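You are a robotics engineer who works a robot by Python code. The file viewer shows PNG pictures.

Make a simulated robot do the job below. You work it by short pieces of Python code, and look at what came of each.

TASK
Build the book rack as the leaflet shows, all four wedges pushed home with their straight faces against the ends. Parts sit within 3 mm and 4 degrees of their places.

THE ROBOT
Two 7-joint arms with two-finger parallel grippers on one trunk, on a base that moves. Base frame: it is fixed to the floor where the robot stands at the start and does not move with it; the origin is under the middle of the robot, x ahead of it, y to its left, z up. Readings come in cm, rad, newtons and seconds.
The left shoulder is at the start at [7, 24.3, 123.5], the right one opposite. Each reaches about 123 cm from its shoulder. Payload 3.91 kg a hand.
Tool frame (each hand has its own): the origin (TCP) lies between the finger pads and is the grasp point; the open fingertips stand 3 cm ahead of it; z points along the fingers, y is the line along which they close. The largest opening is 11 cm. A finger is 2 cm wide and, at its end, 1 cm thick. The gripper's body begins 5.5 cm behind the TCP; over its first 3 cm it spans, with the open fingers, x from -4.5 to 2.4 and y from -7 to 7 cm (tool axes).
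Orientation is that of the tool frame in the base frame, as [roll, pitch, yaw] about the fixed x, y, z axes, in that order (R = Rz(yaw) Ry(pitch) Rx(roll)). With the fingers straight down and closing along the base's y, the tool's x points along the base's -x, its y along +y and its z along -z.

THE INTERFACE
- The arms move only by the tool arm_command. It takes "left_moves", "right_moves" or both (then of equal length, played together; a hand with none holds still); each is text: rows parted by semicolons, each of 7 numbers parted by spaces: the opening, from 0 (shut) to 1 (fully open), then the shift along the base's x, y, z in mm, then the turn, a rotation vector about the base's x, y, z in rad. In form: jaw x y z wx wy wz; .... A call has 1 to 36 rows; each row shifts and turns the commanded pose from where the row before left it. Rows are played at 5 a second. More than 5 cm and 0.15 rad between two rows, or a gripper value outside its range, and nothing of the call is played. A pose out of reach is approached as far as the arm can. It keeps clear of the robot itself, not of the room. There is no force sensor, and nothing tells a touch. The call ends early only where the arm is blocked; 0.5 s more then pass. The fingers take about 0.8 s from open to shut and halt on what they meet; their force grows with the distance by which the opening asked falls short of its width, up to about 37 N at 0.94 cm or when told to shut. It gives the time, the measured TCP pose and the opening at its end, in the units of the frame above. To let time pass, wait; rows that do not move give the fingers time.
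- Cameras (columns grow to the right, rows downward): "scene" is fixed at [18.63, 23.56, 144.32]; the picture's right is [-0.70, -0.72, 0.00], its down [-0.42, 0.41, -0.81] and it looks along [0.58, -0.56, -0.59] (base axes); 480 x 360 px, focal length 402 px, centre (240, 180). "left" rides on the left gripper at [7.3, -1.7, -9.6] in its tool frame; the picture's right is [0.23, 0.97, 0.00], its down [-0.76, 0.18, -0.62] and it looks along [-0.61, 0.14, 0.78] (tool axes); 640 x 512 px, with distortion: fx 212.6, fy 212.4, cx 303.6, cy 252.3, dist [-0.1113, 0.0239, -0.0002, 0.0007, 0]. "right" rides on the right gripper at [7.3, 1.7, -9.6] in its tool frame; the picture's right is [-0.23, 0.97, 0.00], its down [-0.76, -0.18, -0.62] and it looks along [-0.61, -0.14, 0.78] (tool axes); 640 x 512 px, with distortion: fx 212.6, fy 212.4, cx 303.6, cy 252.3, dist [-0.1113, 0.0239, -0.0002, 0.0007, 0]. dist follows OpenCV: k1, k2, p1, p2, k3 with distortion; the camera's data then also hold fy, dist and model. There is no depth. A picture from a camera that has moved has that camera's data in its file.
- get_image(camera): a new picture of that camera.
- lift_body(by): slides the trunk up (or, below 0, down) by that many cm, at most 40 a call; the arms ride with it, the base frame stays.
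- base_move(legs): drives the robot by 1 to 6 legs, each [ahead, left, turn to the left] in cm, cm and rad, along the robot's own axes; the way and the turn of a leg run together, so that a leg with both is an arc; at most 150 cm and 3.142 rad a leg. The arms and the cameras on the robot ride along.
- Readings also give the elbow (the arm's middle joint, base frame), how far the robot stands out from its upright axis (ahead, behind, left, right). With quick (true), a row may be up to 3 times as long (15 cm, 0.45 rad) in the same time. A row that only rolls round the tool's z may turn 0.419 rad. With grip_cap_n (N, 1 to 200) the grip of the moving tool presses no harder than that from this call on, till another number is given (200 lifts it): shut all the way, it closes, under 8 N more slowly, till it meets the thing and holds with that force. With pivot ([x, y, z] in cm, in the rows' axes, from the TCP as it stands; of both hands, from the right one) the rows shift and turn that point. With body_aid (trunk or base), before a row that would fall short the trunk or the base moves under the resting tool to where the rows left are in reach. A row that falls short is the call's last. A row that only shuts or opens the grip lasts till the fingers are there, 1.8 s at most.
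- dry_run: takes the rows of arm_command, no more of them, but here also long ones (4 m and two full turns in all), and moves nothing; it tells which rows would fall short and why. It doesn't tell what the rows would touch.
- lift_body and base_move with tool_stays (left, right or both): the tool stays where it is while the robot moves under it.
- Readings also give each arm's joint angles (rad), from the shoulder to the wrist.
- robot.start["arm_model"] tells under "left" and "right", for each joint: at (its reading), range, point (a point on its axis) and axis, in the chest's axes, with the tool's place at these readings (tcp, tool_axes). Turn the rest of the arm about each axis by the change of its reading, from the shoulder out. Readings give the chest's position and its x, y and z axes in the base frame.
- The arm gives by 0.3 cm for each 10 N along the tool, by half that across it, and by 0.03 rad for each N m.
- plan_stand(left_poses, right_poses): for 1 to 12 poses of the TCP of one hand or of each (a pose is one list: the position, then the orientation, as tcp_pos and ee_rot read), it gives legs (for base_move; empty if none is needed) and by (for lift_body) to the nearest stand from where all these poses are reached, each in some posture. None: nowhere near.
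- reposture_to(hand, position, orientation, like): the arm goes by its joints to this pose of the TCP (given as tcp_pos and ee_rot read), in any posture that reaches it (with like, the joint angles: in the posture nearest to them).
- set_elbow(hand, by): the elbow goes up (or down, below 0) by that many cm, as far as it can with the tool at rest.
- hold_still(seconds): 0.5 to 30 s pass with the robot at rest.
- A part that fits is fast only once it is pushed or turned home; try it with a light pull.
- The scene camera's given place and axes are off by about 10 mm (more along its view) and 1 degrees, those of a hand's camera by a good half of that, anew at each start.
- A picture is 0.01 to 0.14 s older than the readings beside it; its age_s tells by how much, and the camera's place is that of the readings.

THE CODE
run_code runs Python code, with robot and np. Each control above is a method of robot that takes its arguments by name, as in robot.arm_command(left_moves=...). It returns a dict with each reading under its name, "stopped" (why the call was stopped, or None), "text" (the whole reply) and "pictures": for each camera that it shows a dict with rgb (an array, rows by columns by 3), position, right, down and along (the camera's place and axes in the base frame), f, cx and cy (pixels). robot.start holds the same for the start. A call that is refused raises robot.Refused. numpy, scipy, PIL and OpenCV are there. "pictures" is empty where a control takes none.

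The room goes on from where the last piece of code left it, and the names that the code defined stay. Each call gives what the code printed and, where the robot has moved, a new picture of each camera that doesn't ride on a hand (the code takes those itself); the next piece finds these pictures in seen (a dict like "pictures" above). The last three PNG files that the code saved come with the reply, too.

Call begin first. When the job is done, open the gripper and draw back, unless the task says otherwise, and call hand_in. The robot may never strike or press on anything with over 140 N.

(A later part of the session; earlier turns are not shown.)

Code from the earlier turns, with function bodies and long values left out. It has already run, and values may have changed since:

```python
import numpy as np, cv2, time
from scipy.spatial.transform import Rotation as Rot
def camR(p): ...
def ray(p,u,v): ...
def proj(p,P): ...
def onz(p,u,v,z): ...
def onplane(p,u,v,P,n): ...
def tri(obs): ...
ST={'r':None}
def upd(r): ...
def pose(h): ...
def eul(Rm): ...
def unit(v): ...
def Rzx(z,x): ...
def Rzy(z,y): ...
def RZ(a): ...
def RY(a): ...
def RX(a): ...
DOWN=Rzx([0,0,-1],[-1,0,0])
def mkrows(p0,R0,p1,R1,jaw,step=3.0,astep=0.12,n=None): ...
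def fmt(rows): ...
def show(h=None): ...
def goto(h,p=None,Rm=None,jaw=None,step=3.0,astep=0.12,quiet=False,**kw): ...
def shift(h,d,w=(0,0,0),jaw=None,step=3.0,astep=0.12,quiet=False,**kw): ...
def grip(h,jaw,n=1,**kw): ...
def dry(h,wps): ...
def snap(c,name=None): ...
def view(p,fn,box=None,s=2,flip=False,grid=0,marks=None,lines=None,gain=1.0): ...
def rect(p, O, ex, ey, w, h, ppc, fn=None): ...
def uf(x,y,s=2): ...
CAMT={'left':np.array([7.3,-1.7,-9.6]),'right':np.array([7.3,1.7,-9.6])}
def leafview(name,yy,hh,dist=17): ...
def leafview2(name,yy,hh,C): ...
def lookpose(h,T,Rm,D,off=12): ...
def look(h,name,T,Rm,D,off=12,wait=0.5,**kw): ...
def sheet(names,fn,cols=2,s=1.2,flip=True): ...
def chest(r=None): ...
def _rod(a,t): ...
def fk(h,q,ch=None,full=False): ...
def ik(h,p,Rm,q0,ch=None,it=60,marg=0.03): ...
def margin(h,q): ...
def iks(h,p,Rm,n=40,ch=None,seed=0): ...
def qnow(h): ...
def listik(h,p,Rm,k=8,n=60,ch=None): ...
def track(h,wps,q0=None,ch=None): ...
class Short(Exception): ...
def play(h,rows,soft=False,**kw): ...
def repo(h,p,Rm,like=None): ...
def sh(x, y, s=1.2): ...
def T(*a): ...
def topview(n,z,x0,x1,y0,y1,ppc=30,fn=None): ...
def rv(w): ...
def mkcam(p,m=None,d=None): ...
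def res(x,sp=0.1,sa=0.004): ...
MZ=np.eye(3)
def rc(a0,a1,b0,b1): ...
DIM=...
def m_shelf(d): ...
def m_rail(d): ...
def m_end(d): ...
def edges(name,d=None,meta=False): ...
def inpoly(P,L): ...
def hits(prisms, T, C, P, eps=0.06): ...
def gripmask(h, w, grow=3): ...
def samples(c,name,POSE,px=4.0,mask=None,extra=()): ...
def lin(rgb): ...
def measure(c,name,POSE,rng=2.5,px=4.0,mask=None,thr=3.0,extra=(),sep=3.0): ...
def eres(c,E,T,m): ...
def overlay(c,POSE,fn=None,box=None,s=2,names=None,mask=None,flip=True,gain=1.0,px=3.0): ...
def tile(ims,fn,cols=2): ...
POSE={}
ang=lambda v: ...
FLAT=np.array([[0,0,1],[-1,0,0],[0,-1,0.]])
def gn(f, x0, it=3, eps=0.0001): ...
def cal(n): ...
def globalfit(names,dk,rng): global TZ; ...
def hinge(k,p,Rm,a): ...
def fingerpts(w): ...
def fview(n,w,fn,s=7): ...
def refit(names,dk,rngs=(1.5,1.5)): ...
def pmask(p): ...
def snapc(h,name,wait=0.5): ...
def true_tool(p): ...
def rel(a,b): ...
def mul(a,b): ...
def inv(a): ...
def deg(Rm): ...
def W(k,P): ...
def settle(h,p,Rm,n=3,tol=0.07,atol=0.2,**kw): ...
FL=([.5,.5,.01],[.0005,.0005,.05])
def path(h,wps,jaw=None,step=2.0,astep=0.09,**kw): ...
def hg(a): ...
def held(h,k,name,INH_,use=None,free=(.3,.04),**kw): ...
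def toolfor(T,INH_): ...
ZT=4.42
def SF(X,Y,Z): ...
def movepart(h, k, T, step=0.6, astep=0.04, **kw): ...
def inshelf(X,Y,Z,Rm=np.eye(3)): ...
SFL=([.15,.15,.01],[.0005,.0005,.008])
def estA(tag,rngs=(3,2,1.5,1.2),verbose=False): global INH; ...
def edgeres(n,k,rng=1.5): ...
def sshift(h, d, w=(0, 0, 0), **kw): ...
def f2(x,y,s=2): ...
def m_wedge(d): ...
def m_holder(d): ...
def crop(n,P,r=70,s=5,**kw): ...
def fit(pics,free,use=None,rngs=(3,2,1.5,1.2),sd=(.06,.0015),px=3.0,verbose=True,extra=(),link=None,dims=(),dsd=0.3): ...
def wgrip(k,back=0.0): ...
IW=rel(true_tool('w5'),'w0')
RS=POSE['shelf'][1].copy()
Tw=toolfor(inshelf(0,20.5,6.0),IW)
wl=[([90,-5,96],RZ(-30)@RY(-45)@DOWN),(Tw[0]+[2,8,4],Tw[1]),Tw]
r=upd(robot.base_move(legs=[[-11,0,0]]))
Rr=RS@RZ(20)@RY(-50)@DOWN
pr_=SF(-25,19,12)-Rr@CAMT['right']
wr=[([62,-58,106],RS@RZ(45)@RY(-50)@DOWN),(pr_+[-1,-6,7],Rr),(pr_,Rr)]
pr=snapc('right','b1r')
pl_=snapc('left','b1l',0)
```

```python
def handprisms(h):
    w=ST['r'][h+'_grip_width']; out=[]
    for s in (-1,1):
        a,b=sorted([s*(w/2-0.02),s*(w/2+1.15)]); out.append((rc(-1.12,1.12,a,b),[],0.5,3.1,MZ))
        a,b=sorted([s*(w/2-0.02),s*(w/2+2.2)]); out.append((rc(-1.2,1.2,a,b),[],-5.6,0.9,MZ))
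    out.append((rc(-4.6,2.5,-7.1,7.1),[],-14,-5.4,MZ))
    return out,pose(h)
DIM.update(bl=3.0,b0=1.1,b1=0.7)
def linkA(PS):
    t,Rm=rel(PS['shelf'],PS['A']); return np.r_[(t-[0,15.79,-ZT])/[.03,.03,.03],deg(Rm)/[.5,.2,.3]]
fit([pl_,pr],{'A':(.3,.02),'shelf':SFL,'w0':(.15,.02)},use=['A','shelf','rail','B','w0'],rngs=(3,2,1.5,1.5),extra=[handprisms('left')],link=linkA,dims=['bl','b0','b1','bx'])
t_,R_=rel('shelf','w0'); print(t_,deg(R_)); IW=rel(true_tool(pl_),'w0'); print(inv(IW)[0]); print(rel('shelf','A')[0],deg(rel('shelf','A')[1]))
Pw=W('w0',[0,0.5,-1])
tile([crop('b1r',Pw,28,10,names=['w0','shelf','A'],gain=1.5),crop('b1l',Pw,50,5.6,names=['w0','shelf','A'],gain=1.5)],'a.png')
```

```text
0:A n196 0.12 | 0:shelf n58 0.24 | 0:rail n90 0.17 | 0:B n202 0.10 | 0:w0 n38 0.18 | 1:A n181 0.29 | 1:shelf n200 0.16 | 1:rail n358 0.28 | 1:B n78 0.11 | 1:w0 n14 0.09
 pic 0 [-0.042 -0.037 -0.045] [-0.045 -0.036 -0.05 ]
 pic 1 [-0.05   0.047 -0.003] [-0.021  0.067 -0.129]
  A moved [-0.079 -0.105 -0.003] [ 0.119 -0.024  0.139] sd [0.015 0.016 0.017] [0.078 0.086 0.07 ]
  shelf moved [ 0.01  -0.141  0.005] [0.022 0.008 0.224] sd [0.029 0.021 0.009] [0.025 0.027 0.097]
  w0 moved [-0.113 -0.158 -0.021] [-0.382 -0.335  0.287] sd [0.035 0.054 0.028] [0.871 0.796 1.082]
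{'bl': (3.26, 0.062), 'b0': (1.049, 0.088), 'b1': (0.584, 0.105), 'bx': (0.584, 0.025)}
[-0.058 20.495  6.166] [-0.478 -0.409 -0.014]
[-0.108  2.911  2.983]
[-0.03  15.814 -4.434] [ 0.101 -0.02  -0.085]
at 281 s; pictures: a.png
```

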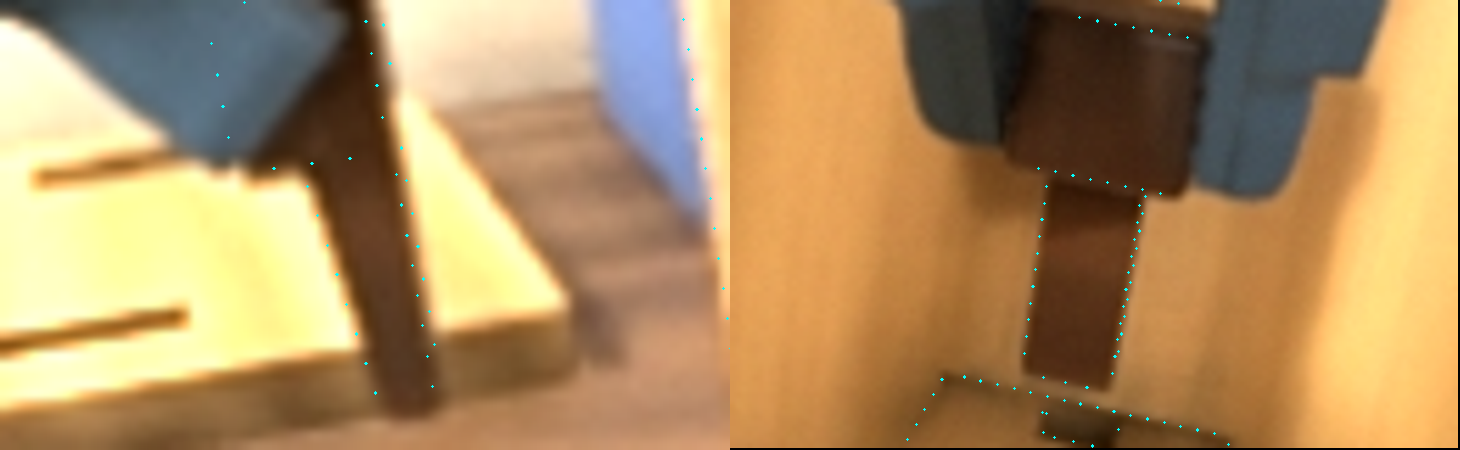

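```python
def estW(h,k,tag,IW_,base='shelf',use=('A','shelf','rail'),fr=None,link=linkA,tip=None,verbose=False,rngs=(3,2,1.5,1.2),slip=(.08,.015)):
    o='right' if h=='left' else 'left'
    ph=snapc(h,tag+h[0]); po=snapc(o,tag+o[0],0)
    POSE[k]=mul(true_tool(ph),IW_); s0=POSE['shelf']
    f=dict(fr or {'A':(.2,.02),'shelf':SFL}); f[k]=slip
    fit([ph,po],f,use=list(use)+[k],rngs=rngs,extra=[handprisms(h)],link=link,verbose=verbose)
    t_,R_=rel(base,k); n=rel(true_tool(ph),k); ds=rel(s0,'shelf')
    print(k,'at',t_,'tilt',np.degrees(R_[:2,2]),'yaw %.1f'%ang(R_[:,0]),'tip',t_+R_@[0,0,-DIM['bl']],'| slip',n[0]-IW_[0],deg(n[1]@IW_[1].T),'| shelf',ds[0][:2])
    return n
movepart('left','w0',inshelf(0,17.5,4.5),step=1.0); IW=estW('left','w0','b2',IW)
movepart('left','w0',inshelf(0,16.85,3.7),step=0.3); IW=estW('left','w0','b3',IW)
Pw=SF(0,17,1)
tile([crop('b3r',Pw,28,10,names=['w0','shelf','A'],gain=1.5),crop('b3l',Pw,40,7,names=['w0','shelf','A'],gain=1.5)],'a.png')
```

```text
w0 at [-0.086 17.272  4.387] tilt [0.323 0.308] yaw 0.2 tip [-0.105 17.254  1.127] | slip [-0.011  0.028  0.083] [ 0.048 -0.084 -0.222] | shelf [0.009 0.106]
w0 at [ 0.019 16.978  3.717] tilt [0.104 0.1  ] yaw 0.0 tip [ 0.013 16.972  0.457] | slip [ 0.004 -0.011 -0.03 ] [ 0.08  -0.101  0.039] | shelf [-0.014 -0.045]
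at 285 s; pictures: scene, a.png
```

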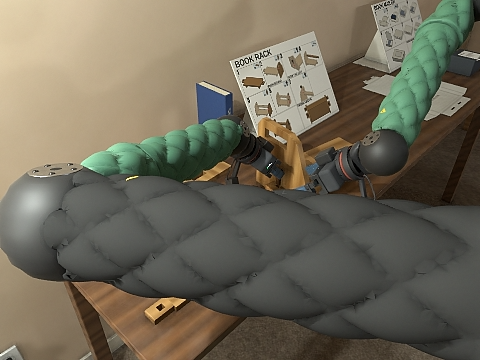

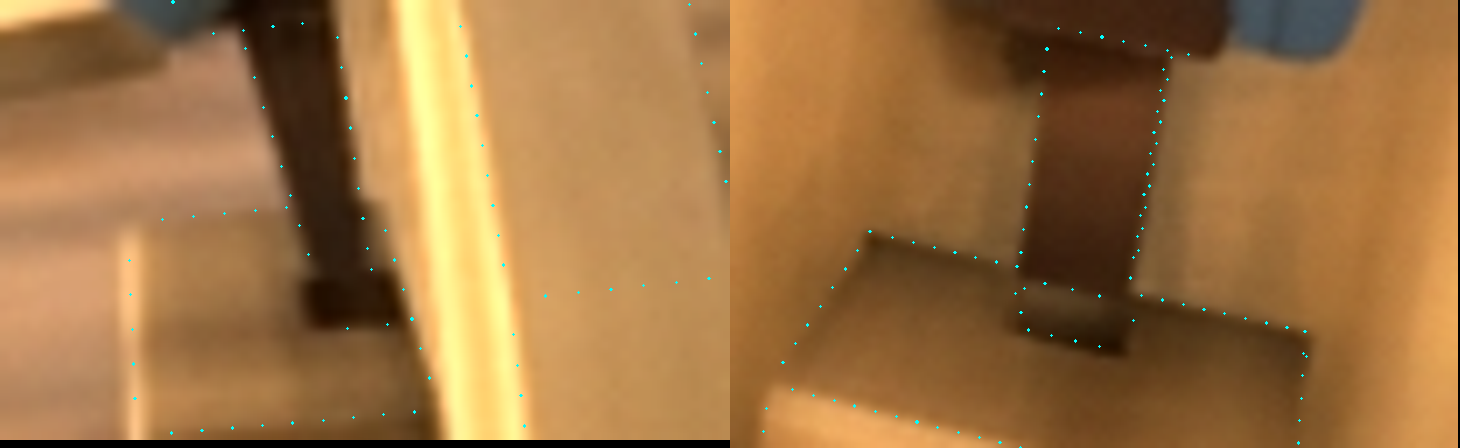

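```python
sshift('left',(0,-0.2,-0.3),step=0.15); IW=estW('left','w0','b4',IW)
t_,R_=rel('shelf','w0')
sshift('left',(-t_[0],0,-0.7),step=0.15); IW=estW('left','w0','b5',IW)
tile([crop('b5r',Pw,28,10,names=['w0','shelf','A'],gain=1.5),crop('b5l',Pw,40,7,names=['w0','shelf','A'],gain=1.5)],'a.png')
```

```text
w0 at [ 0.064 16.786  3.453] tilt [0.422 0.269] yaw -0.0 tip [ 0.04  16.771  0.193] | slip [-0.008  0.019  0.01 ] [ 0.234 -0.185 -0.172] | shelf [ 0.001 -0.005]
w0 at [ 0.008 16.731  2.766] tilt [0.454 0.455] yaw 0.3 tip [-0.018 16.705 -0.494] | slip [ 0.004 -0.002 -0.021] [ 0.041 -0.145 -0.197] | shelf [ 0.031 -0.004]
at 289 s; pictures: scene, a.png
```

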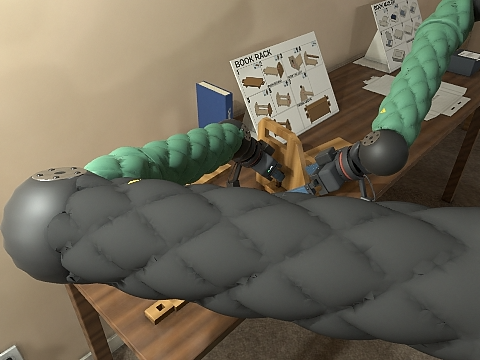

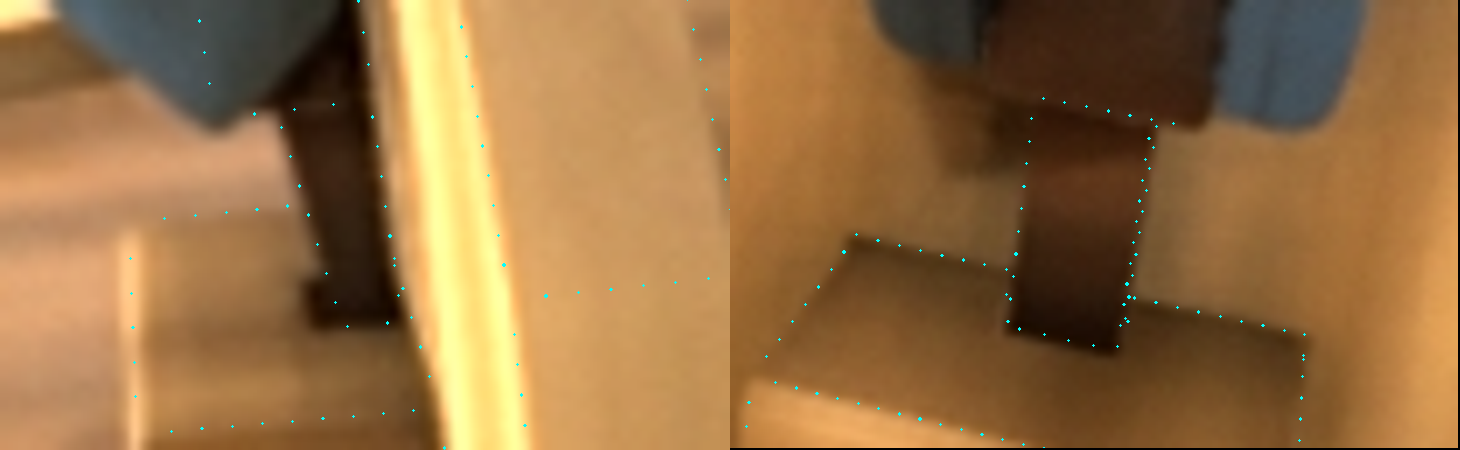

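```python
for d in [(0,-.06,-1.0),(0,-.03,-.7),(0,0,-.4),(0,0,-.3)]:
    z0=pose('left')[0].copy(); sshift('left',d,step=0.15); print('moved',RS.T@(pose('left')[0]-z0)); IW=estW('left','w0','b6',IW)
Pw=SF(0,17,0.5)
tile([crop('b6r',Pw,28,10,names=['w0','shelf','A'],gain=1.5),crop('b6l',Pw,40,7,names=['w0','shelf','A'],gain=1.5)],'a.png')
```

```text
moved [-0.101 -0.163 -0.94 ]
w0 at [ 0.01  16.697  1.816] tilt [0.499 0.684] yaw 0.0 tip [-0.019 16.658 -1.444] | slip [-0.007 -0.011 -0.   ] [-0.028 -0.272  0.061] | shelf [-0.034 -0.026]
moved [ 0.015 -0.039 -0.78 ]
w0 at [-0.018 16.655  1.078] tilt [0.46 0.57] yaw 0.3 tip [-0.044 16.623 -2.182] | slip [ 0.017 -0.005  0.007] [ 0.034  0.021 -0.131] | shelf [ 0.01  -0.006]
moved [-0.033  0.107 -0.35 ]
w0 at [-0.013 16.684  0.698] tilt [0.453 0.523] yaw 0.3 tip [-0.039 16.654 -2.562] | slip [-0.001 -0.003 -0.029] [-0.105  0.063 -0.034] | shelf [-0.001  0.003]
moved [ 0.064 -0.113 -0.31 ]
w0 at [ 0.063 16.646  0.432] tilt [0.475 0.575] yaw 0.2 tip [ 0.036 16.613 -2.828] | slip [-0.009  0.07   0.019] [ 0.044 -0.069  0.044] | shelf [-0.001  0.002]
at 295 s; pictures: scene, a.png
```

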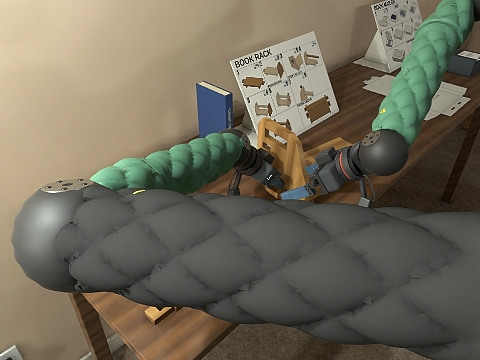

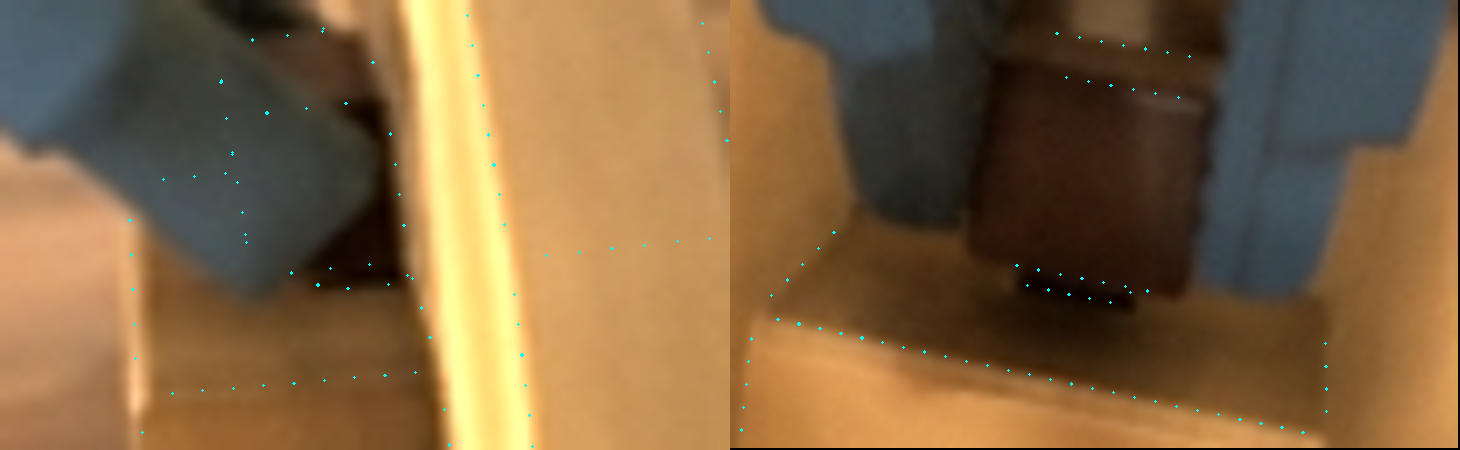

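```python
for d in [(0,0,-.15)]*4:
    z0=pose('left')[0].copy(); sshift('left',d,step=0.08); print('moved',RS.T@(pose('left')[0]-z0)); IW=estW('left','w0','b7',IW)
tile([crop('b7r',Pw,28,10,names=['w0','shelf','A'],gain=1.5),crop('b7l',Pw,40,7,names=['w0','shelf','A'],gain=1.5)],'a.png')
```

```text
moved [ 0.013  0.233 -0.14 ]
w0 at [ 0.137 16.733  0.296] tilt [0.375 0.318] yaw 0.4 tip [ 0.116 16.715 -2.964] | slip [ 0.034  0.072 -0.056] [-0.115  0.292  0.003] | shelf [0.003 0.012]
moved [-0.027 -0.195 -0.13 ]
w0 at [ 0.203 16.687  0.133] tilt [0.313 0.   ] yaw 0.4 tip [ 0.185 16.687 -3.127] | slip [-0.009  0.033  0.001] [-0.08   0.307  0.01 ] | shelf [-0.005 -0.003]
moved [-0.081  0.    -0.1  ]
w0 at [ 0.145 16.654  0.066] tilt [0.368 0.275] yaw 0.5 tip [ 0.125 16.639 -3.194] | slip [-0.014 -0.039  0.025] [-0.083 -0.002  0.013] | shelf [0.002 0.01 ]
moved [0. 0. 0.]
w0 at [ 0.108 16.656  0.056] tilt [0.342 0.269] yaw 0.4 tip [ 0.088 16.641 -3.204] | slip [ 0.001 -0.035  0.006] [-0.016 -0.033  0.017] | shelf [ 0.002 -0.011]
at 300 s; pictures: scene, a.png
```

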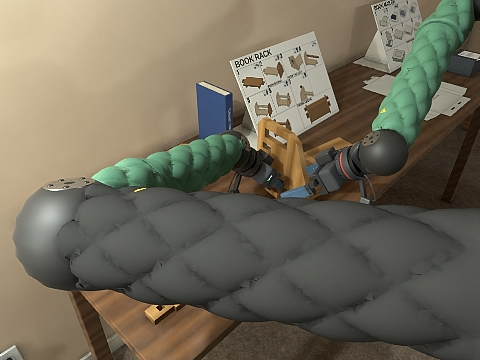

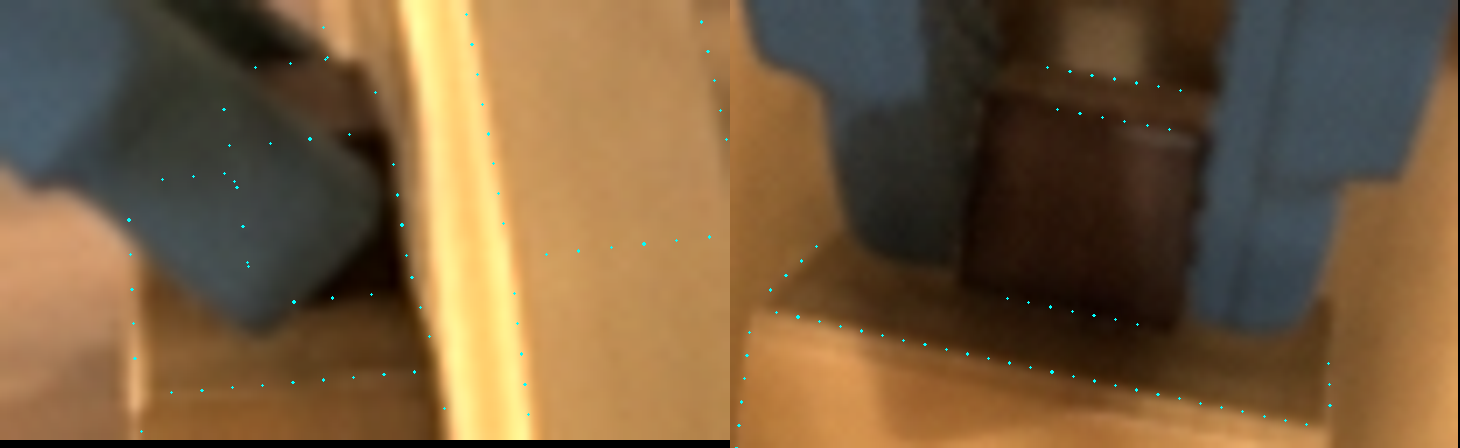

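```python
def stepW(h,k,d,tag,IW_,**kw):
    z0=pose(h)[0].copy(); sshift(h,d,step=0.08); print('moved',RS.T@(pose(h)[0]-z0)); return estW(h,k,tag,IW_,**kw)
IW=stepW('left','w0',(0,0,-.3),'b8',IW); print(POSE['w0'][0],POSE['shelf'][0])
IW=stepW('left','w0',(0,0,.5),'b9',IW); print(POSE['w0'][0],POSE['shelf'][0])
FR3={'A':(.3,.02),'shelf':(.2,.01)}
IW=stepW('left','w0',(0,0,.2),'b10',IW,fr=FR3); print(POSE['w0'][0],POSE['shelf'][0])
IW=stepW('left','w0',(0,0,.15),'b11',IW,fr=FR3); print(POSE['w0'][0],POSE['shelf'][0],POSE['A'][0])
def crop0(n,P,r=70,s=5,gain=1.5):
    c=cal(n); uv=proj(c,P); return view(c,None,box=(uv[0]-r*1.3,uv[1]-r*.8,uv[0]+r*1.3,uv[1]+r*.8),s=s,gain=gain,flip=True)
tile([crop0('b8r',Pw,28,10),crop0('b8l',Pw,40,7),crop0('b11r',Pw,28,10),crop0('b11l',Pw,40,7)],'a.png')
```

```text
moved [-0.001  0.01  -0.02 ]
w0 at [ 0.089 16.657  0.063] tilt [0.144 0.558] yaw 0.3 tip [ 0.081 16.625 -3.196] | slip [-0.003 -0.023 -0.001] [-0.06  -0.026  0.05 ] | shelf [0.031 0.011]
[ 73.014 -41.859  80.494] [ 71.068 -58.402  80.412]
moved [ 0.004 -0.03   0.02 ]
w0 at [ 0.063 16.655  0.061] tilt [0.128 0.259] yaw 0.5 tip [ 0.055 16.64  -3.199] | slip [-0.002 -0.029 -0.001] [-0.043  0.019  0.021] | shelf [-0.019 -0.007]
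[ 72.987 -41.865  80.493] [ 71.049 -58.407  80.412]
moved [-0.018 -0.022  0.04 ]
w0 at [ 0.011 16.663  0.098] tilt [-0.028 -0.015] yaw 0.3 tip [ 0.013 16.663 -3.163] | slip [ 0.007 -0.032 -0.009] [-0.029  0.062  0.036] | shelf [ 0.018 -0.011]
[ 72.933 -41.863  80.525] [ 71.066 -58.42   80.387]
moved [ 0.078  0.019 -0.01 ]
w0 at [-0.058 16.654  0.288] tilt [ 0.029 -0.258] yaw 0.3 tip [-0.059 16.669 -2.972] | slip [ 0.018 -0.095  0.011] [-0.107  0.14   0.091] | shelf [0.131 0.004]
[ 72.991 -41.873  80.574] [ 71.196 -58.431  80.284] [ 72.964 -42.73   75.838]
at 305 s; pictures: scene, a.png
```

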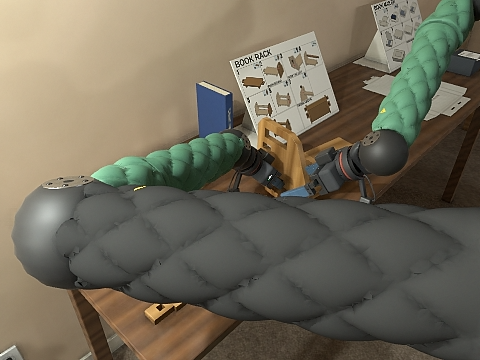

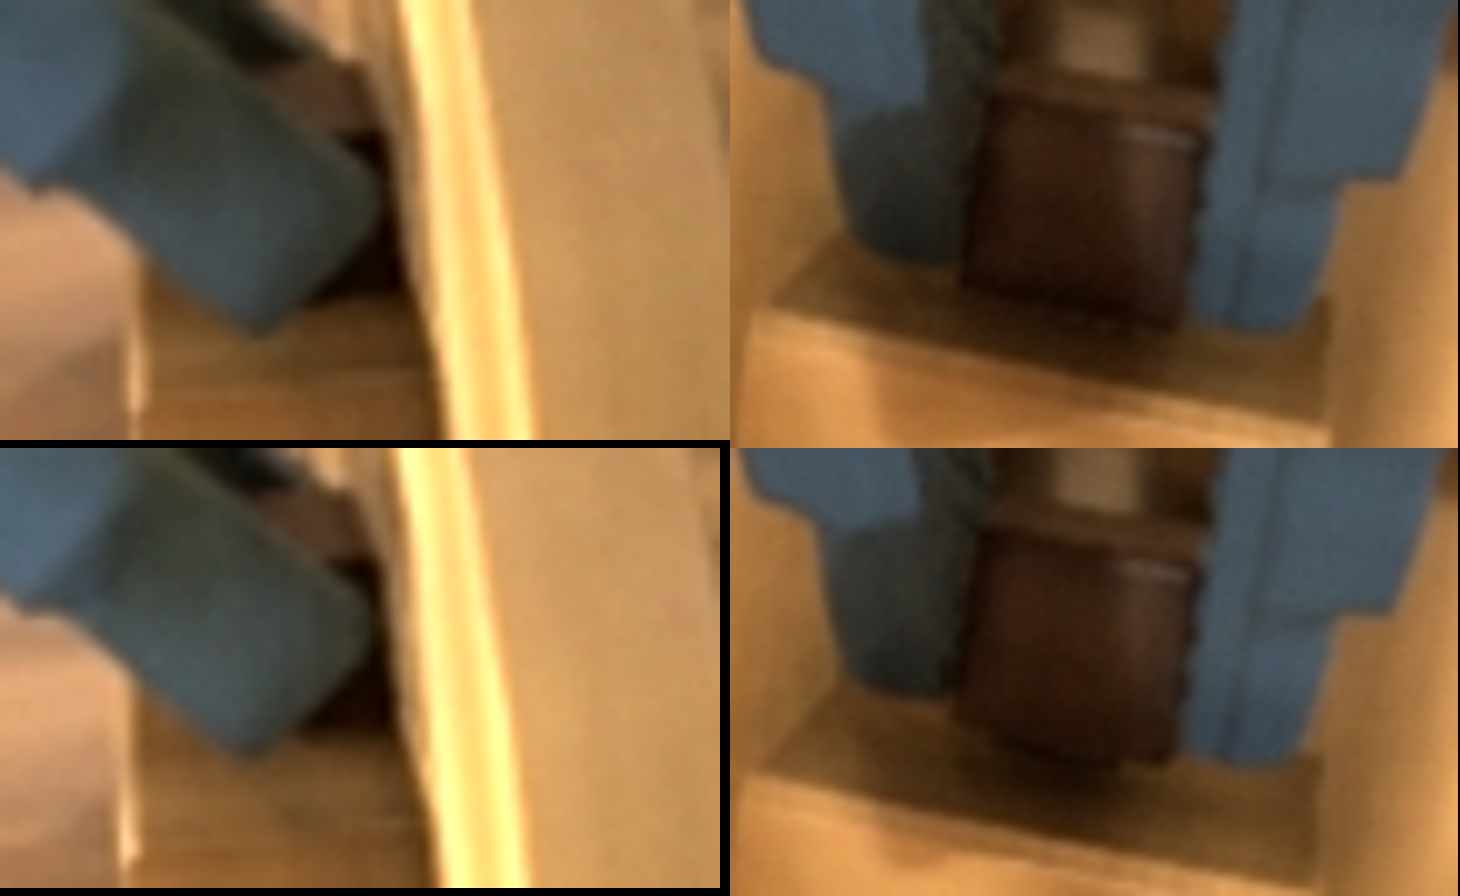

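```python
sshift('left',(0,0,-.55),step=0.1); sshift('left',(0,0,.2),step=0.1)
grip('left',0.3,n=3)
sshift('left',(0,3.5,3.0),step=0.8)
pr=snapc('right','c1r'); pl_=snapc('left','c1l',0)
POSE['shelf']=(np.array([71.06,-58.405,80.412]),RS.copy()); POSE['A']=inshelf(0,15.79,-ZT); POSE['w0']=inshelf(0,16.65,0.07)
fit([pl_,pr],{'A':(.3,.02),'shelf':SFL,'w0':(.15,.02)},use=['A','shelf','rail','w0'],rngs=(3,2,1.5,1.5),extra=[handprisms('left')],link=linkA)
t_,R_=rel('shelf','w0'); print(t_,deg(R_))
Pw=SF(0,17.5,0.8)
tile([crop0('c1r',Pw,28,10),crop0('c1l',Pw,32,8.7),crop('c1r',Pw,28,10,gain=1.5),crop('c1l',Pw,32,8.7,gain=1.5)],'a.png')
```

```text
left width 3.28
0:A n153 0.08 | 0:shelf n53 0.26 | 0:rail n138 0.12 | 0:w0 n23 0.39 | 1:A n176 0.24 | 1:shelf n191 0.18 | 1:rail n354 0.24 | 1:w0 n16 0.09
 pic 0 [-0.008 -0.063  0.117] [0.026 0.059 0.085]
 pic 1 [-0.037  0.034 -0.002] [-0.024  0.082 -0.129]
  A moved [-0.122 -0.02  -0.006] [0.125 0.038 0.283] sd [0.018 0.018 0.018] [0.083 0.107 0.078]
  shelf moved [-0.035 -0.06   0.004] [0.017 0.003 0.314] sd [0.03  0.025 0.009] [0.025 0.028 0.101]
  w0 moved [-0.101 -0.058  0.   ] [-0.304 -0.024  0.109] sd [0.061 0.042 0.032] [0.905 1.029 1.037]
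[ 0.025 16.644  0.062] [-0.316 -0.064 -0.205]
at 311 s; pictures: scene, a.png
```

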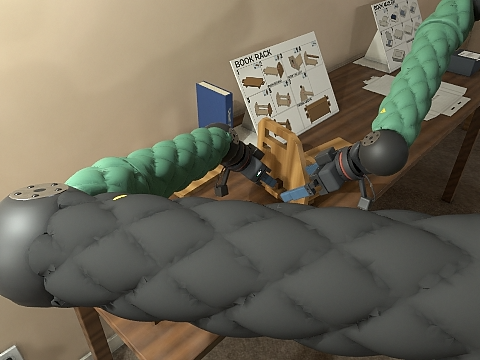

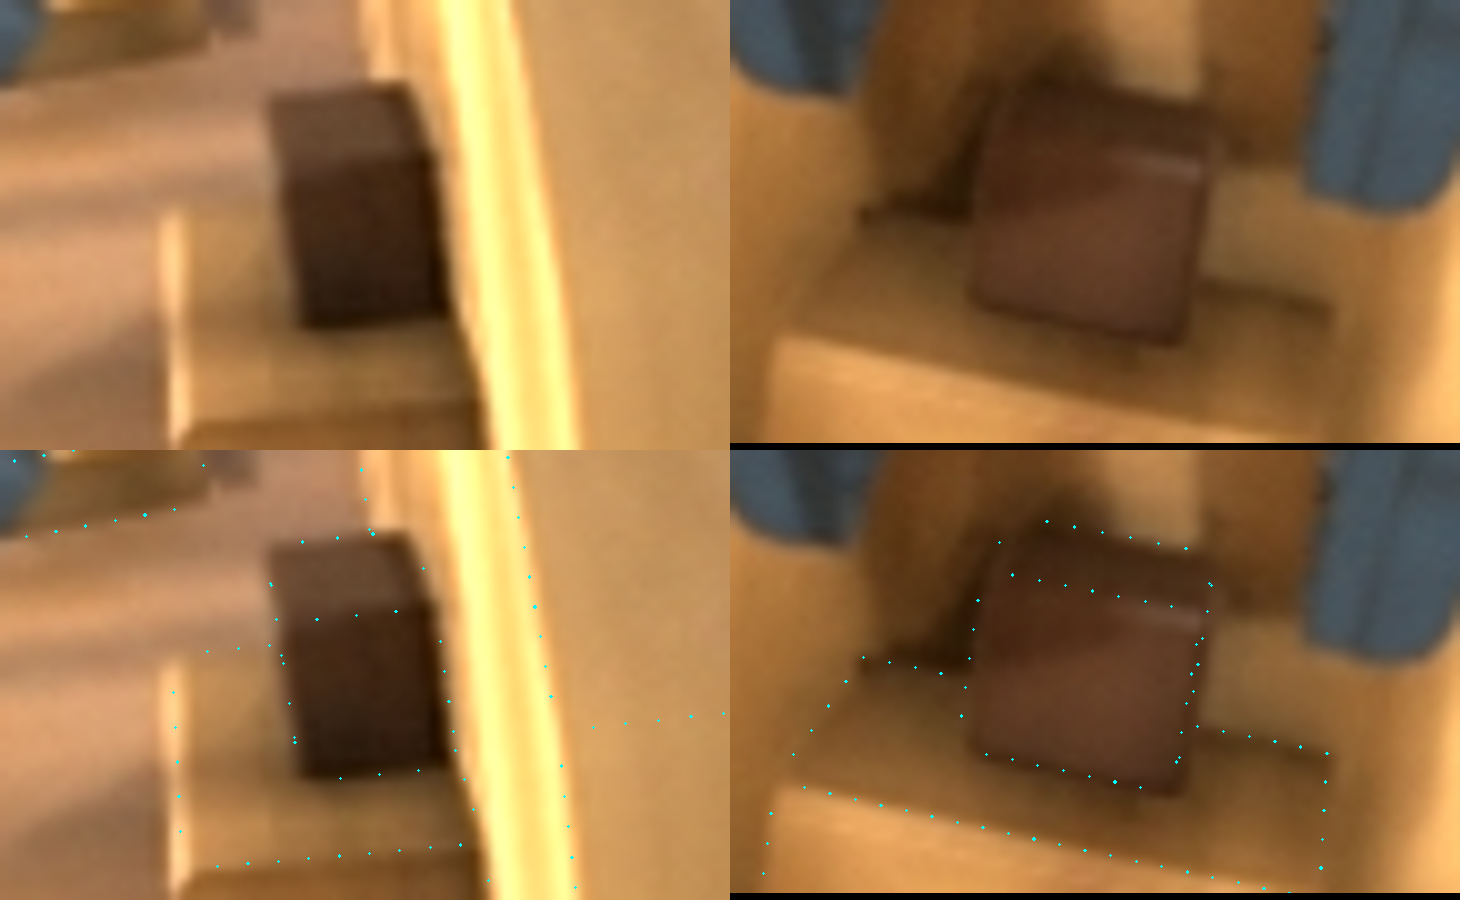

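```python
RS=RZ(ang(POSE['shelf'][1][:,0]))
def presspose(X,side,Z,dz=0):
    s=np.sin(np.radians(60)); c=0.5
    return inshelf(X,side*20.0,Z+4.37+dz,Rzx([0,-side*s,-c],[0,side*c,-s]))
goto('left',*presspose(0,1,0,1.2),jaw=0.0,step=1,astep=0.06); settle('left',*presspose(0,1,0,0.5))
def pressdown(h,n=5,dz=0.3):
    z0=pose(h)[0].copy()
    for i in range(n):
        sshift(h,(0,0,-dz),step=0.1); print('cmd %.2f'%(-(i+1)*dz),'moved',RS.T@(pose(h)[0]-z0))
pressdown('left',4,0.33)
pr=snapc('right','c2r'); pl_=snapc('left','c2l',0)
sshift('left',(0,0,2.0),step=0.4); sshift('left',(0,2.5,2.0),step=1)
pr=snapc('right','c3r'); pl_=snapc('left','c3l',0)
tile([crop0('c1r',Pw,28,10),crop0('c2r',Pw,28,10),crop0('c3r',Pw,28,10),crop0('c3l',Pw,32,8.7)],'a.png')
```

```text
left at [ 73.37 -38.64  86.07] err [ 0.095 -0.047  0.079] ang 0.71 w 0.0 q [ 1.23  0.63 -1.61  1.66  2.24 -0.66 -1.21]
left settled [ 73.31 -38.55  85.28] err [ 0.035  0.043 -0.011] [-0.128 -0.065  0.009] w 0.0
cmd -0.33 moved [-0.065  0.043 -0.23 ]
cmd -0.66 moved [ 0.021 -0.008 -0.52 ]
cmd -0.99 moved [ 0.03   0.003 -0.57 ]
cmd -1.32 moved [ 0.051 -0.004 -0.75 ]
at 322 s; pictures: scene, a.png
```

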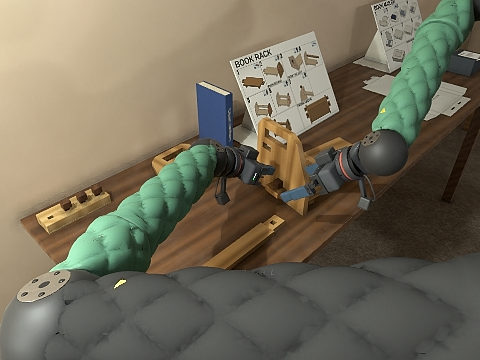

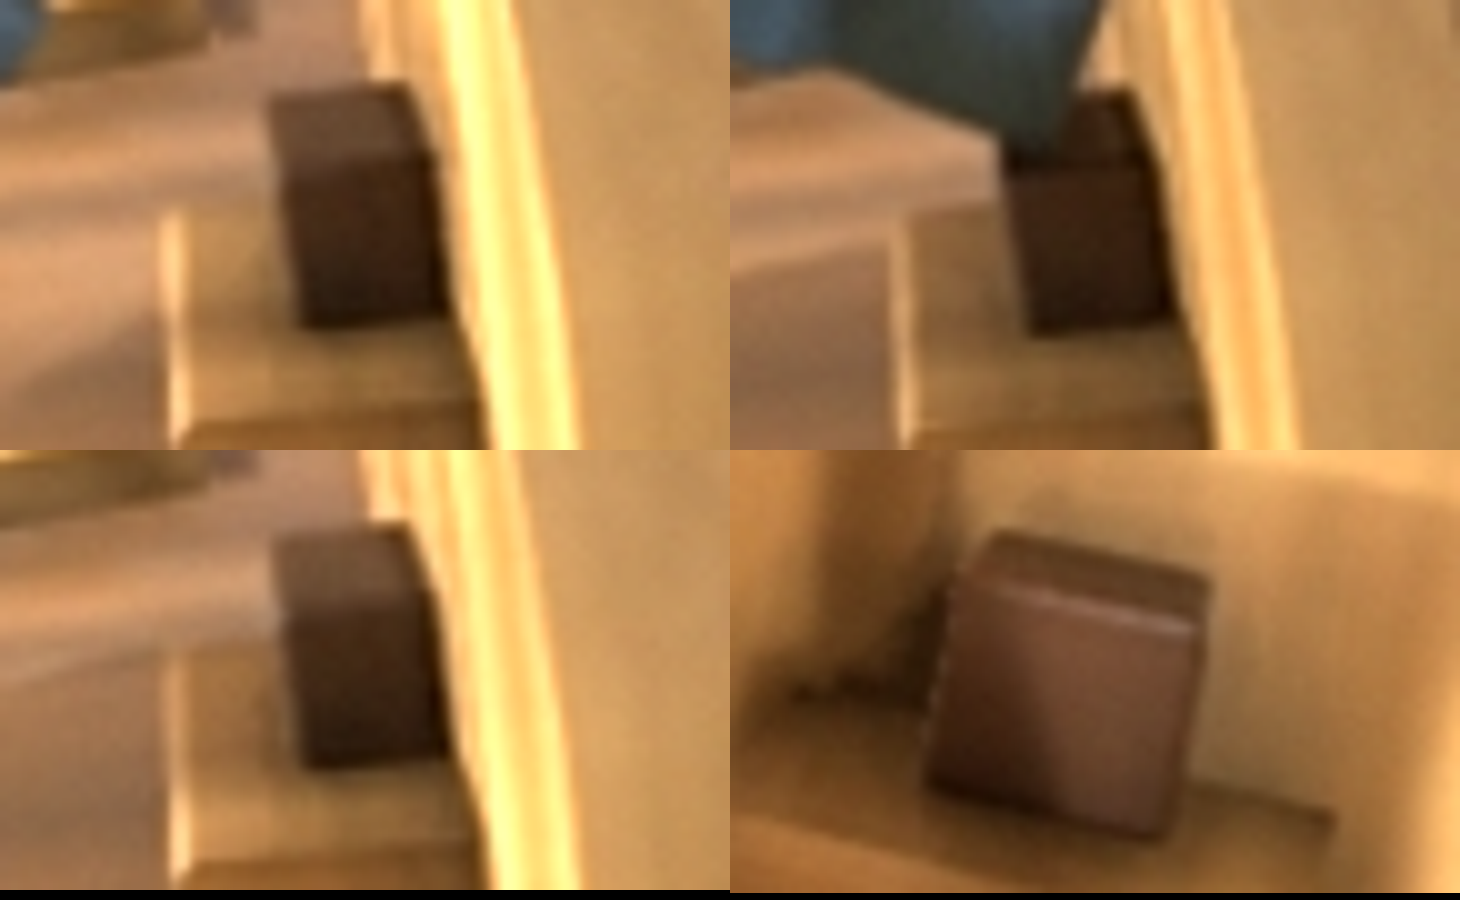

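```python
fit([pl_,pr],{'A':(.3,.02),'shelf':SFL,'w0':(.15,.02)},use=['A','shelf','rail','w0'],rngs=(3,2,1.5,1.5),extra=[handprisms('left')],link=linkA,verbose=False)
print(POSE['shelf'][0],ang(POSE['shelf'][1][:,0]),rel('shelf','w0')[0])
def cloud(keys):
    out=[]
    for k in keys:
        Wd=edges(k)@POSE[k][1].T+POSE[k][0]; s=np.linspace(0,1,12)[None,:,None]; out.append((Wd[:,:1]*(1-s)+Wd[:,1:]*s).reshape(-1,3))
    return np.concatenate(out)
g=np.linspace(0,1,10)
BOOK=np.array([[97.5+14*a,y,76+21*b] for a in g for b in g for y in (-45.5,-49.5)])
LEAF=np.array([[90+2*a+15*b,-54-42*a,76+27*b] for a in g for b in g])
def segd(P,a,b):
    d=b-a; t=np.clip((P-a)@d/(d@d),0,1); return np.linalg.norm(P-a-t[:,None]*d,axis=1)
def armclear(h,q,P,ch=None):
    p,Rm,J,_=fk(h,q,ch,True)
    return [round(float(x),1) for x in (segd(P,J[1],J[3]).min()-8.5,segd(P,J[3],J[5]).min()-5.5,segd(P,J[5],p-9*Rm[:,2]).min()-5.5)]
def track2(h,wps,keys=('A','shelf'),q0=None,ch=None,P=None):
    if P is None: P=np.concatenate([cloud(keys),BOOK,LEAF])
    q=qnow(h) if q0 is None else np.array(q0); p0,R0=fk(h,q,ch)
    for p,Rm in wps:
        w=Rot.from_matrix(Rm@R0.T).as_rotvec(); n=max(1,int(np.linalg.norm(np.asarray(p)-p0)/3),int(np.linalg.norm(w)/0.1)); mm=9;good=True; cl=np.ones(3)*99
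        for i in range(1,n+1):
            q,ok=ik(h,p0+(np.asarray(p)-p0)*i/n,Rot.from_rotvec(w*i/n).as_matrix()@R0,q,ch); mm=min(mm,margin(h,q).min()); good&=ok; cl=np.minimum(cl,armclear(h,q,P,ch))
        print('ok' if good else 'FAIL',np.round(q,2),'marg %.2f'%mm,'el',np.round(fk(h,q,ch,True)[2][3]),'clear',cl)
        p0,R0=np.asarray(p,float),Rm
    return q
path('right',[(pose('right')[0]+[-2,-4,8],pose('right')[1]),([62,-72,108],RZ(45)@RY(-20)@DOWN)],step=3)
path('left',[(pose('left')[0]+[0,6,6],pose('left')[1]),([82,-18,98],RZ(-85)@DOWN)],step=3,jaw=0.305)
tB,RB=POSE['B']; RgB=Rzx(RB[:,1],-RB[:,0]); pgB=W('B',[0,-0.8+1.45-3,1.39]); print(pgB,RgB)
track2('left',[(pgB+[0,0,4],RgB),(pgB,RgB),(pgB+[-18,16,0],RgB)])
for org,yaw in [((72.5,-16),5),((72.5,-20),5),((72,-14),-10)]:
    Bn=(np.array([*org,76.8]),RZ(yaw)@FLAT); pg_=Bn[0]+Bn[1]@[2.0,-2.3,19.48]; Rg_=Rzx(Bn[1][:,1],Bn[1][:,0]); print(org,pg_)
    track2('right',[([80,-40,115],Rg_),(pg_+[0,0,15],Rg_),(pg_,Rg_)])
```

```text
[ 71.067 -58.419  80.411] -6.4998127825277985 [-0.01  16.612  0.12 ]
right at [ 62.   -71.9  107.86] err [ 0.    0.1  -0.14] [ 0.177  0.02  -0.11 ] w 11.02 q [ 2.15  1.31 -2.15  2.19  1.65 -1.12  0.05]
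left at [ 82.07 -17.81  98.08] err [0.07 0.19 0.08] [ 0.408 -0.056  0.053] w 3.4 q [ 1.82  0.62 -2.04  1.64  1.74 -1.24 -0.54]
[ 92.014 -31.365  79.141] [[-0.088  0.996  0.   ]
 [ 0.996  0.088  0.   ]
 [ 0.     0.    -1.   ]]
ok [ 1.56  0.26 -2.02  1.13  1.76 -1.16 -0.65] marg 0.53 el [ 58.   0. 121.] clear [41.8 10.5  9.3]
ok [ 1.51  0.24 -2.03  1.08  1.75 -1.13 -0.67] marg 0.54 el [ 58.  -1. 119.] clear [39.8  9.7  9.3]
ok [ 1.64  0.65 -2.17  1.72  1.54 -1.01 -0.42] marg 0.40 el [ 50.  20. 125.] clear [43.  10.3  9.8]
(72.5, -16) [ 92.08  -16.295  79.1  ]
ok [ 2.    0.46 -1.98  1.6   1.95 -1.36 -0.64] marg 0.35 el [ 51. -80. 143.] clear [52.1 30.7 20.8]
ok [ 1.64 -0.08 -2.    0.87  1.92 -1.29 -0.77] marg 0.32 el [ 59. -51. 126.] clear [24.2 18.9 17.5]
ok [ 1.46 -0.14 -2.06  0.7   1.87 -1.18 -0.84] marg 0.26 el [ 58. -48. 116.] clear [15.4  8.4 22.8]
(72.5, -20) [ 92.08  -20.295  79.1  ]
ok [ 2.    0.46 -1.98  1.6   1.95 -1.36 -0.64] marg 0.35 el [ 51. -80. 143.] clear [52.1 30.7 20.8]
ok [ 1.66 -0.   -2.01  0.96  1.91 -1.27 -0.77] marg 0.40 el [ 59. -55. 127.] clear [26.1 18.  16.3]
ok [ 1.48 -0.07 -2.06  0.81  1.86 -1.16 -0.82] marg 0.34 el [ 58. -52. 117.] clear [17.   7.1 19.1]
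(72, -14) [ 90.837 -19.352  79.1  ]
ok [ 2.01  0.46 -2.    1.6   1.96 -1.35 -0.38] marg 0.35 el [ 51. -80. 143.] clear [52.2 30.7 20.7]
ok [ 1.67 -0.01 -2.02  0.99  1.92 -1.26 -0.48] marg 0.40 el [ 59. -55. 127.] clear [26.6 18.5 16.4]
ok [ 1.5  -0.07 -2.08  0.85  1.86 -1.15 -0.52] marg 0.34 el [ 59. -52. 118.] clear [17.5  7.5 19.5]
at 331 s; pictures: scene
```

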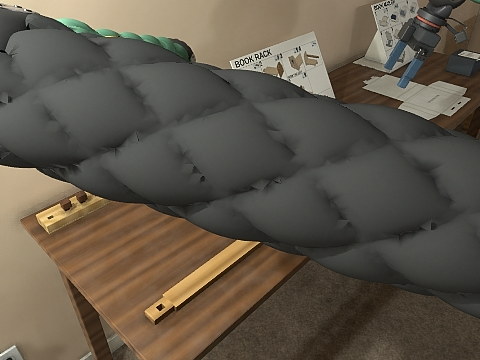

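```python
goto('left',pgB+[0,0,7],RgB,step=2.5); goto('left',pgB+[0,0,2.6],RgB,step=1); settle('left',pgB+[0,0,2.6],RgB)
p=snapc('left','d1'); fit([p],{'B':FL},use=['B'])
print(rel('B',true_tool(p))[0])
overlay(cal(p),POSE,'a.png',mask=p['mask'])
```

```text
left at [ 91.88 -31.45  86.  ] err [-0.134 -0.085 -0.141] ang 0.07 w 3.4 q [ 1.6   0.3  -2.    1.2   1.75 -1.18 -0.62]
left at [ 91.94 -31.31  81.74] err [-0.074  0.055 -0.001] ang 0.10 w 3.4 q [ 1.55  0.28 -2.01  1.16  1.73 -1.14 -0.63]
left settled [ 91.98 -31.34  81.79] err [-0.034  0.025  0.049] [-0.056 -0.032 -0.083] w 3.4
0:B n344 0.09
 pic 0 [-0.001 -0.    -0.013] [0.014 0.023 0.   ]
  B moved [0.083 0.027 0.   ] [-0.002 -0.003 -0.043] sd [0.06 0.06 0.01] [0.028 0.028 0.096]
[ 0.041 -4.986  1.378]
at 335 s; pictures: scene, a.png
```

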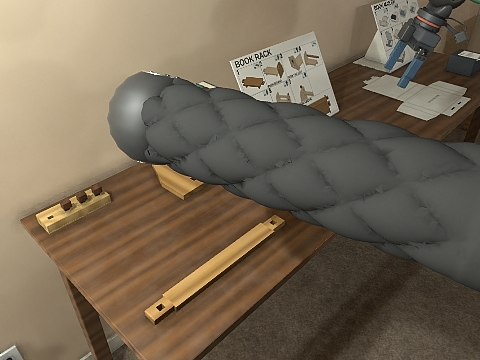

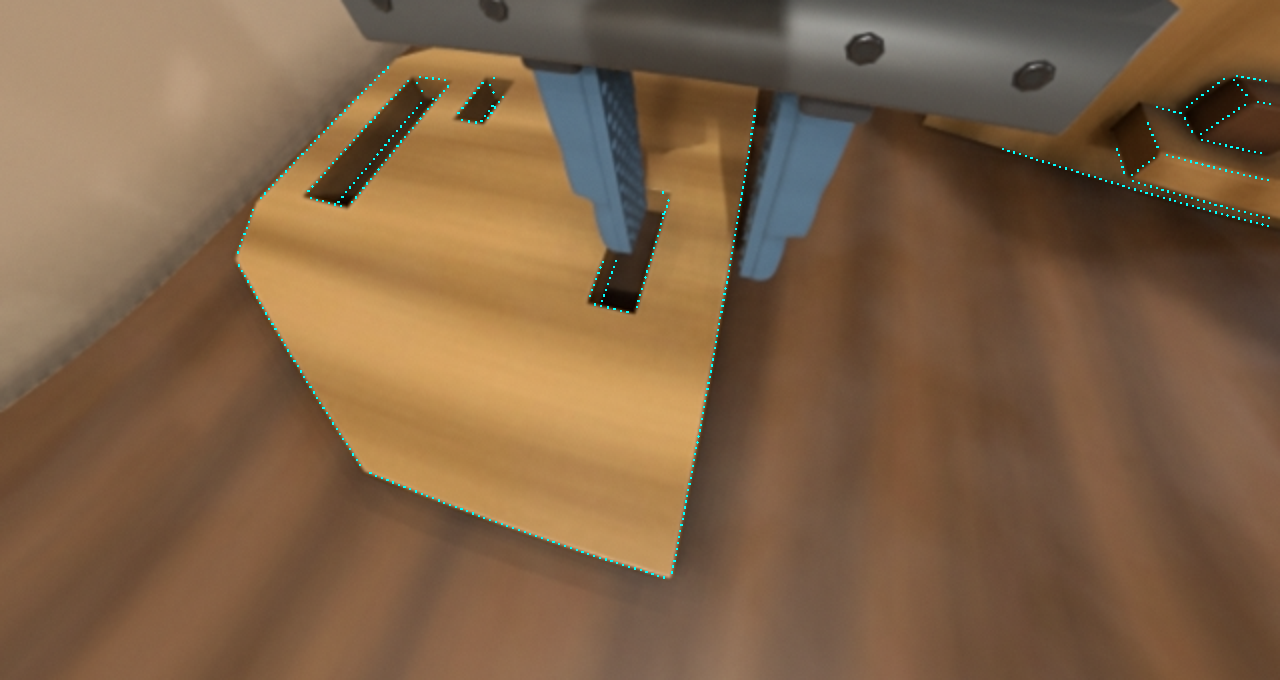

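```python
shift('left',[0,0,-2.4],step=0.5)
assert pose('left')[0][2]<79.6
grip('left',0.0)
p=snapc('left','d2'); fit([p],{'B':(.2,.01)},use=['B'],verbose=False); INB=rel(true_tool(p),'B'); print(inv(INB)[0])
p0,R0=pose('left')
path('left',[(p0+[-8,8,0.05],R0),(p0+[-17.5,14.5,0.05],R0)],step=1.2)
INB=held('left','B','d3',INB,use=['B','rail'],rngs=(5,3,2,1.5)); print(POSE['B'][0])
grip('left',0.3,n=2)
shift('left',[0,0,3],step=0.6)
path('left',[(pose('left')[0]+[0,2,12],R0)],jaw=1.0)
p=snapc('left','d4'); POSE['B']=(np.r_[POSE['B'][0][:2],76.8],RZ(ang(POSE['B'][1][:,2]))@FLAT); fit([p],{'B':FL},use=['B','rail','A'])
overlay(cal(p),POSE,'a.png',mask=p['mask'])
```

```text
left at [ 92.03 -31.38  79.49] moved [-0.06  0.   -2.3 ] turn [0.108 0.078 0.   ] w 3.4
left width 2.69
[ 0.051 -2.565  1.325]
left at [ 74.6  -16.76  79.6 ] err [0.08 0.22 0.19] [-0.015  0.171 -0.057] w 2.69 q [ 1.63  0.64 -2.14  1.72  1.53 -1.03 -0.4 ]
0:B n254 0.08 | 0:rail n267 0.18
 pic 0 [-0.16  -0.007  0.008] [ 0.074 -0.06   0.08 ]
  B moved [-0.15  -0.015  0.029] [ 0.115 -0.236 -0.033] sd [0.013 0.059 0.037] [0.149 0.121 0.07 ]
 in-hand change [-0.009  0.006 -0.022] [-0.179  0.026  0.112]
[ 73.111 -16.815  77.067]
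left width 3.28
left at [ 74.41 -16.87  82.48] moved [-0.21 -0.13  2.93] turn [ 0.047  0.119 -0.   ] w 3.28
left at [ 74.42 -14.87  94.43] err [ 0.01  0.   -0.05] [-0.114 -0.01  -0.172] w 10.99 q [ 1.81  0.74 -2.08  1.83  1.66 -1.19 -0.45]
0:B n185 0.06 | 0:rail n146 0.12
 pic 0 [ 0.038  0.003 -0.013] [ 0.042 -0.027  0.086]
  B moved [ 0.038 -0.152  0.   ] [-0.001  0.    -0.197] sd [0.021 0.047 0.01 ] [0.029 0.028 0.13 ]
at 348 s; pictures: scene, a.png
```

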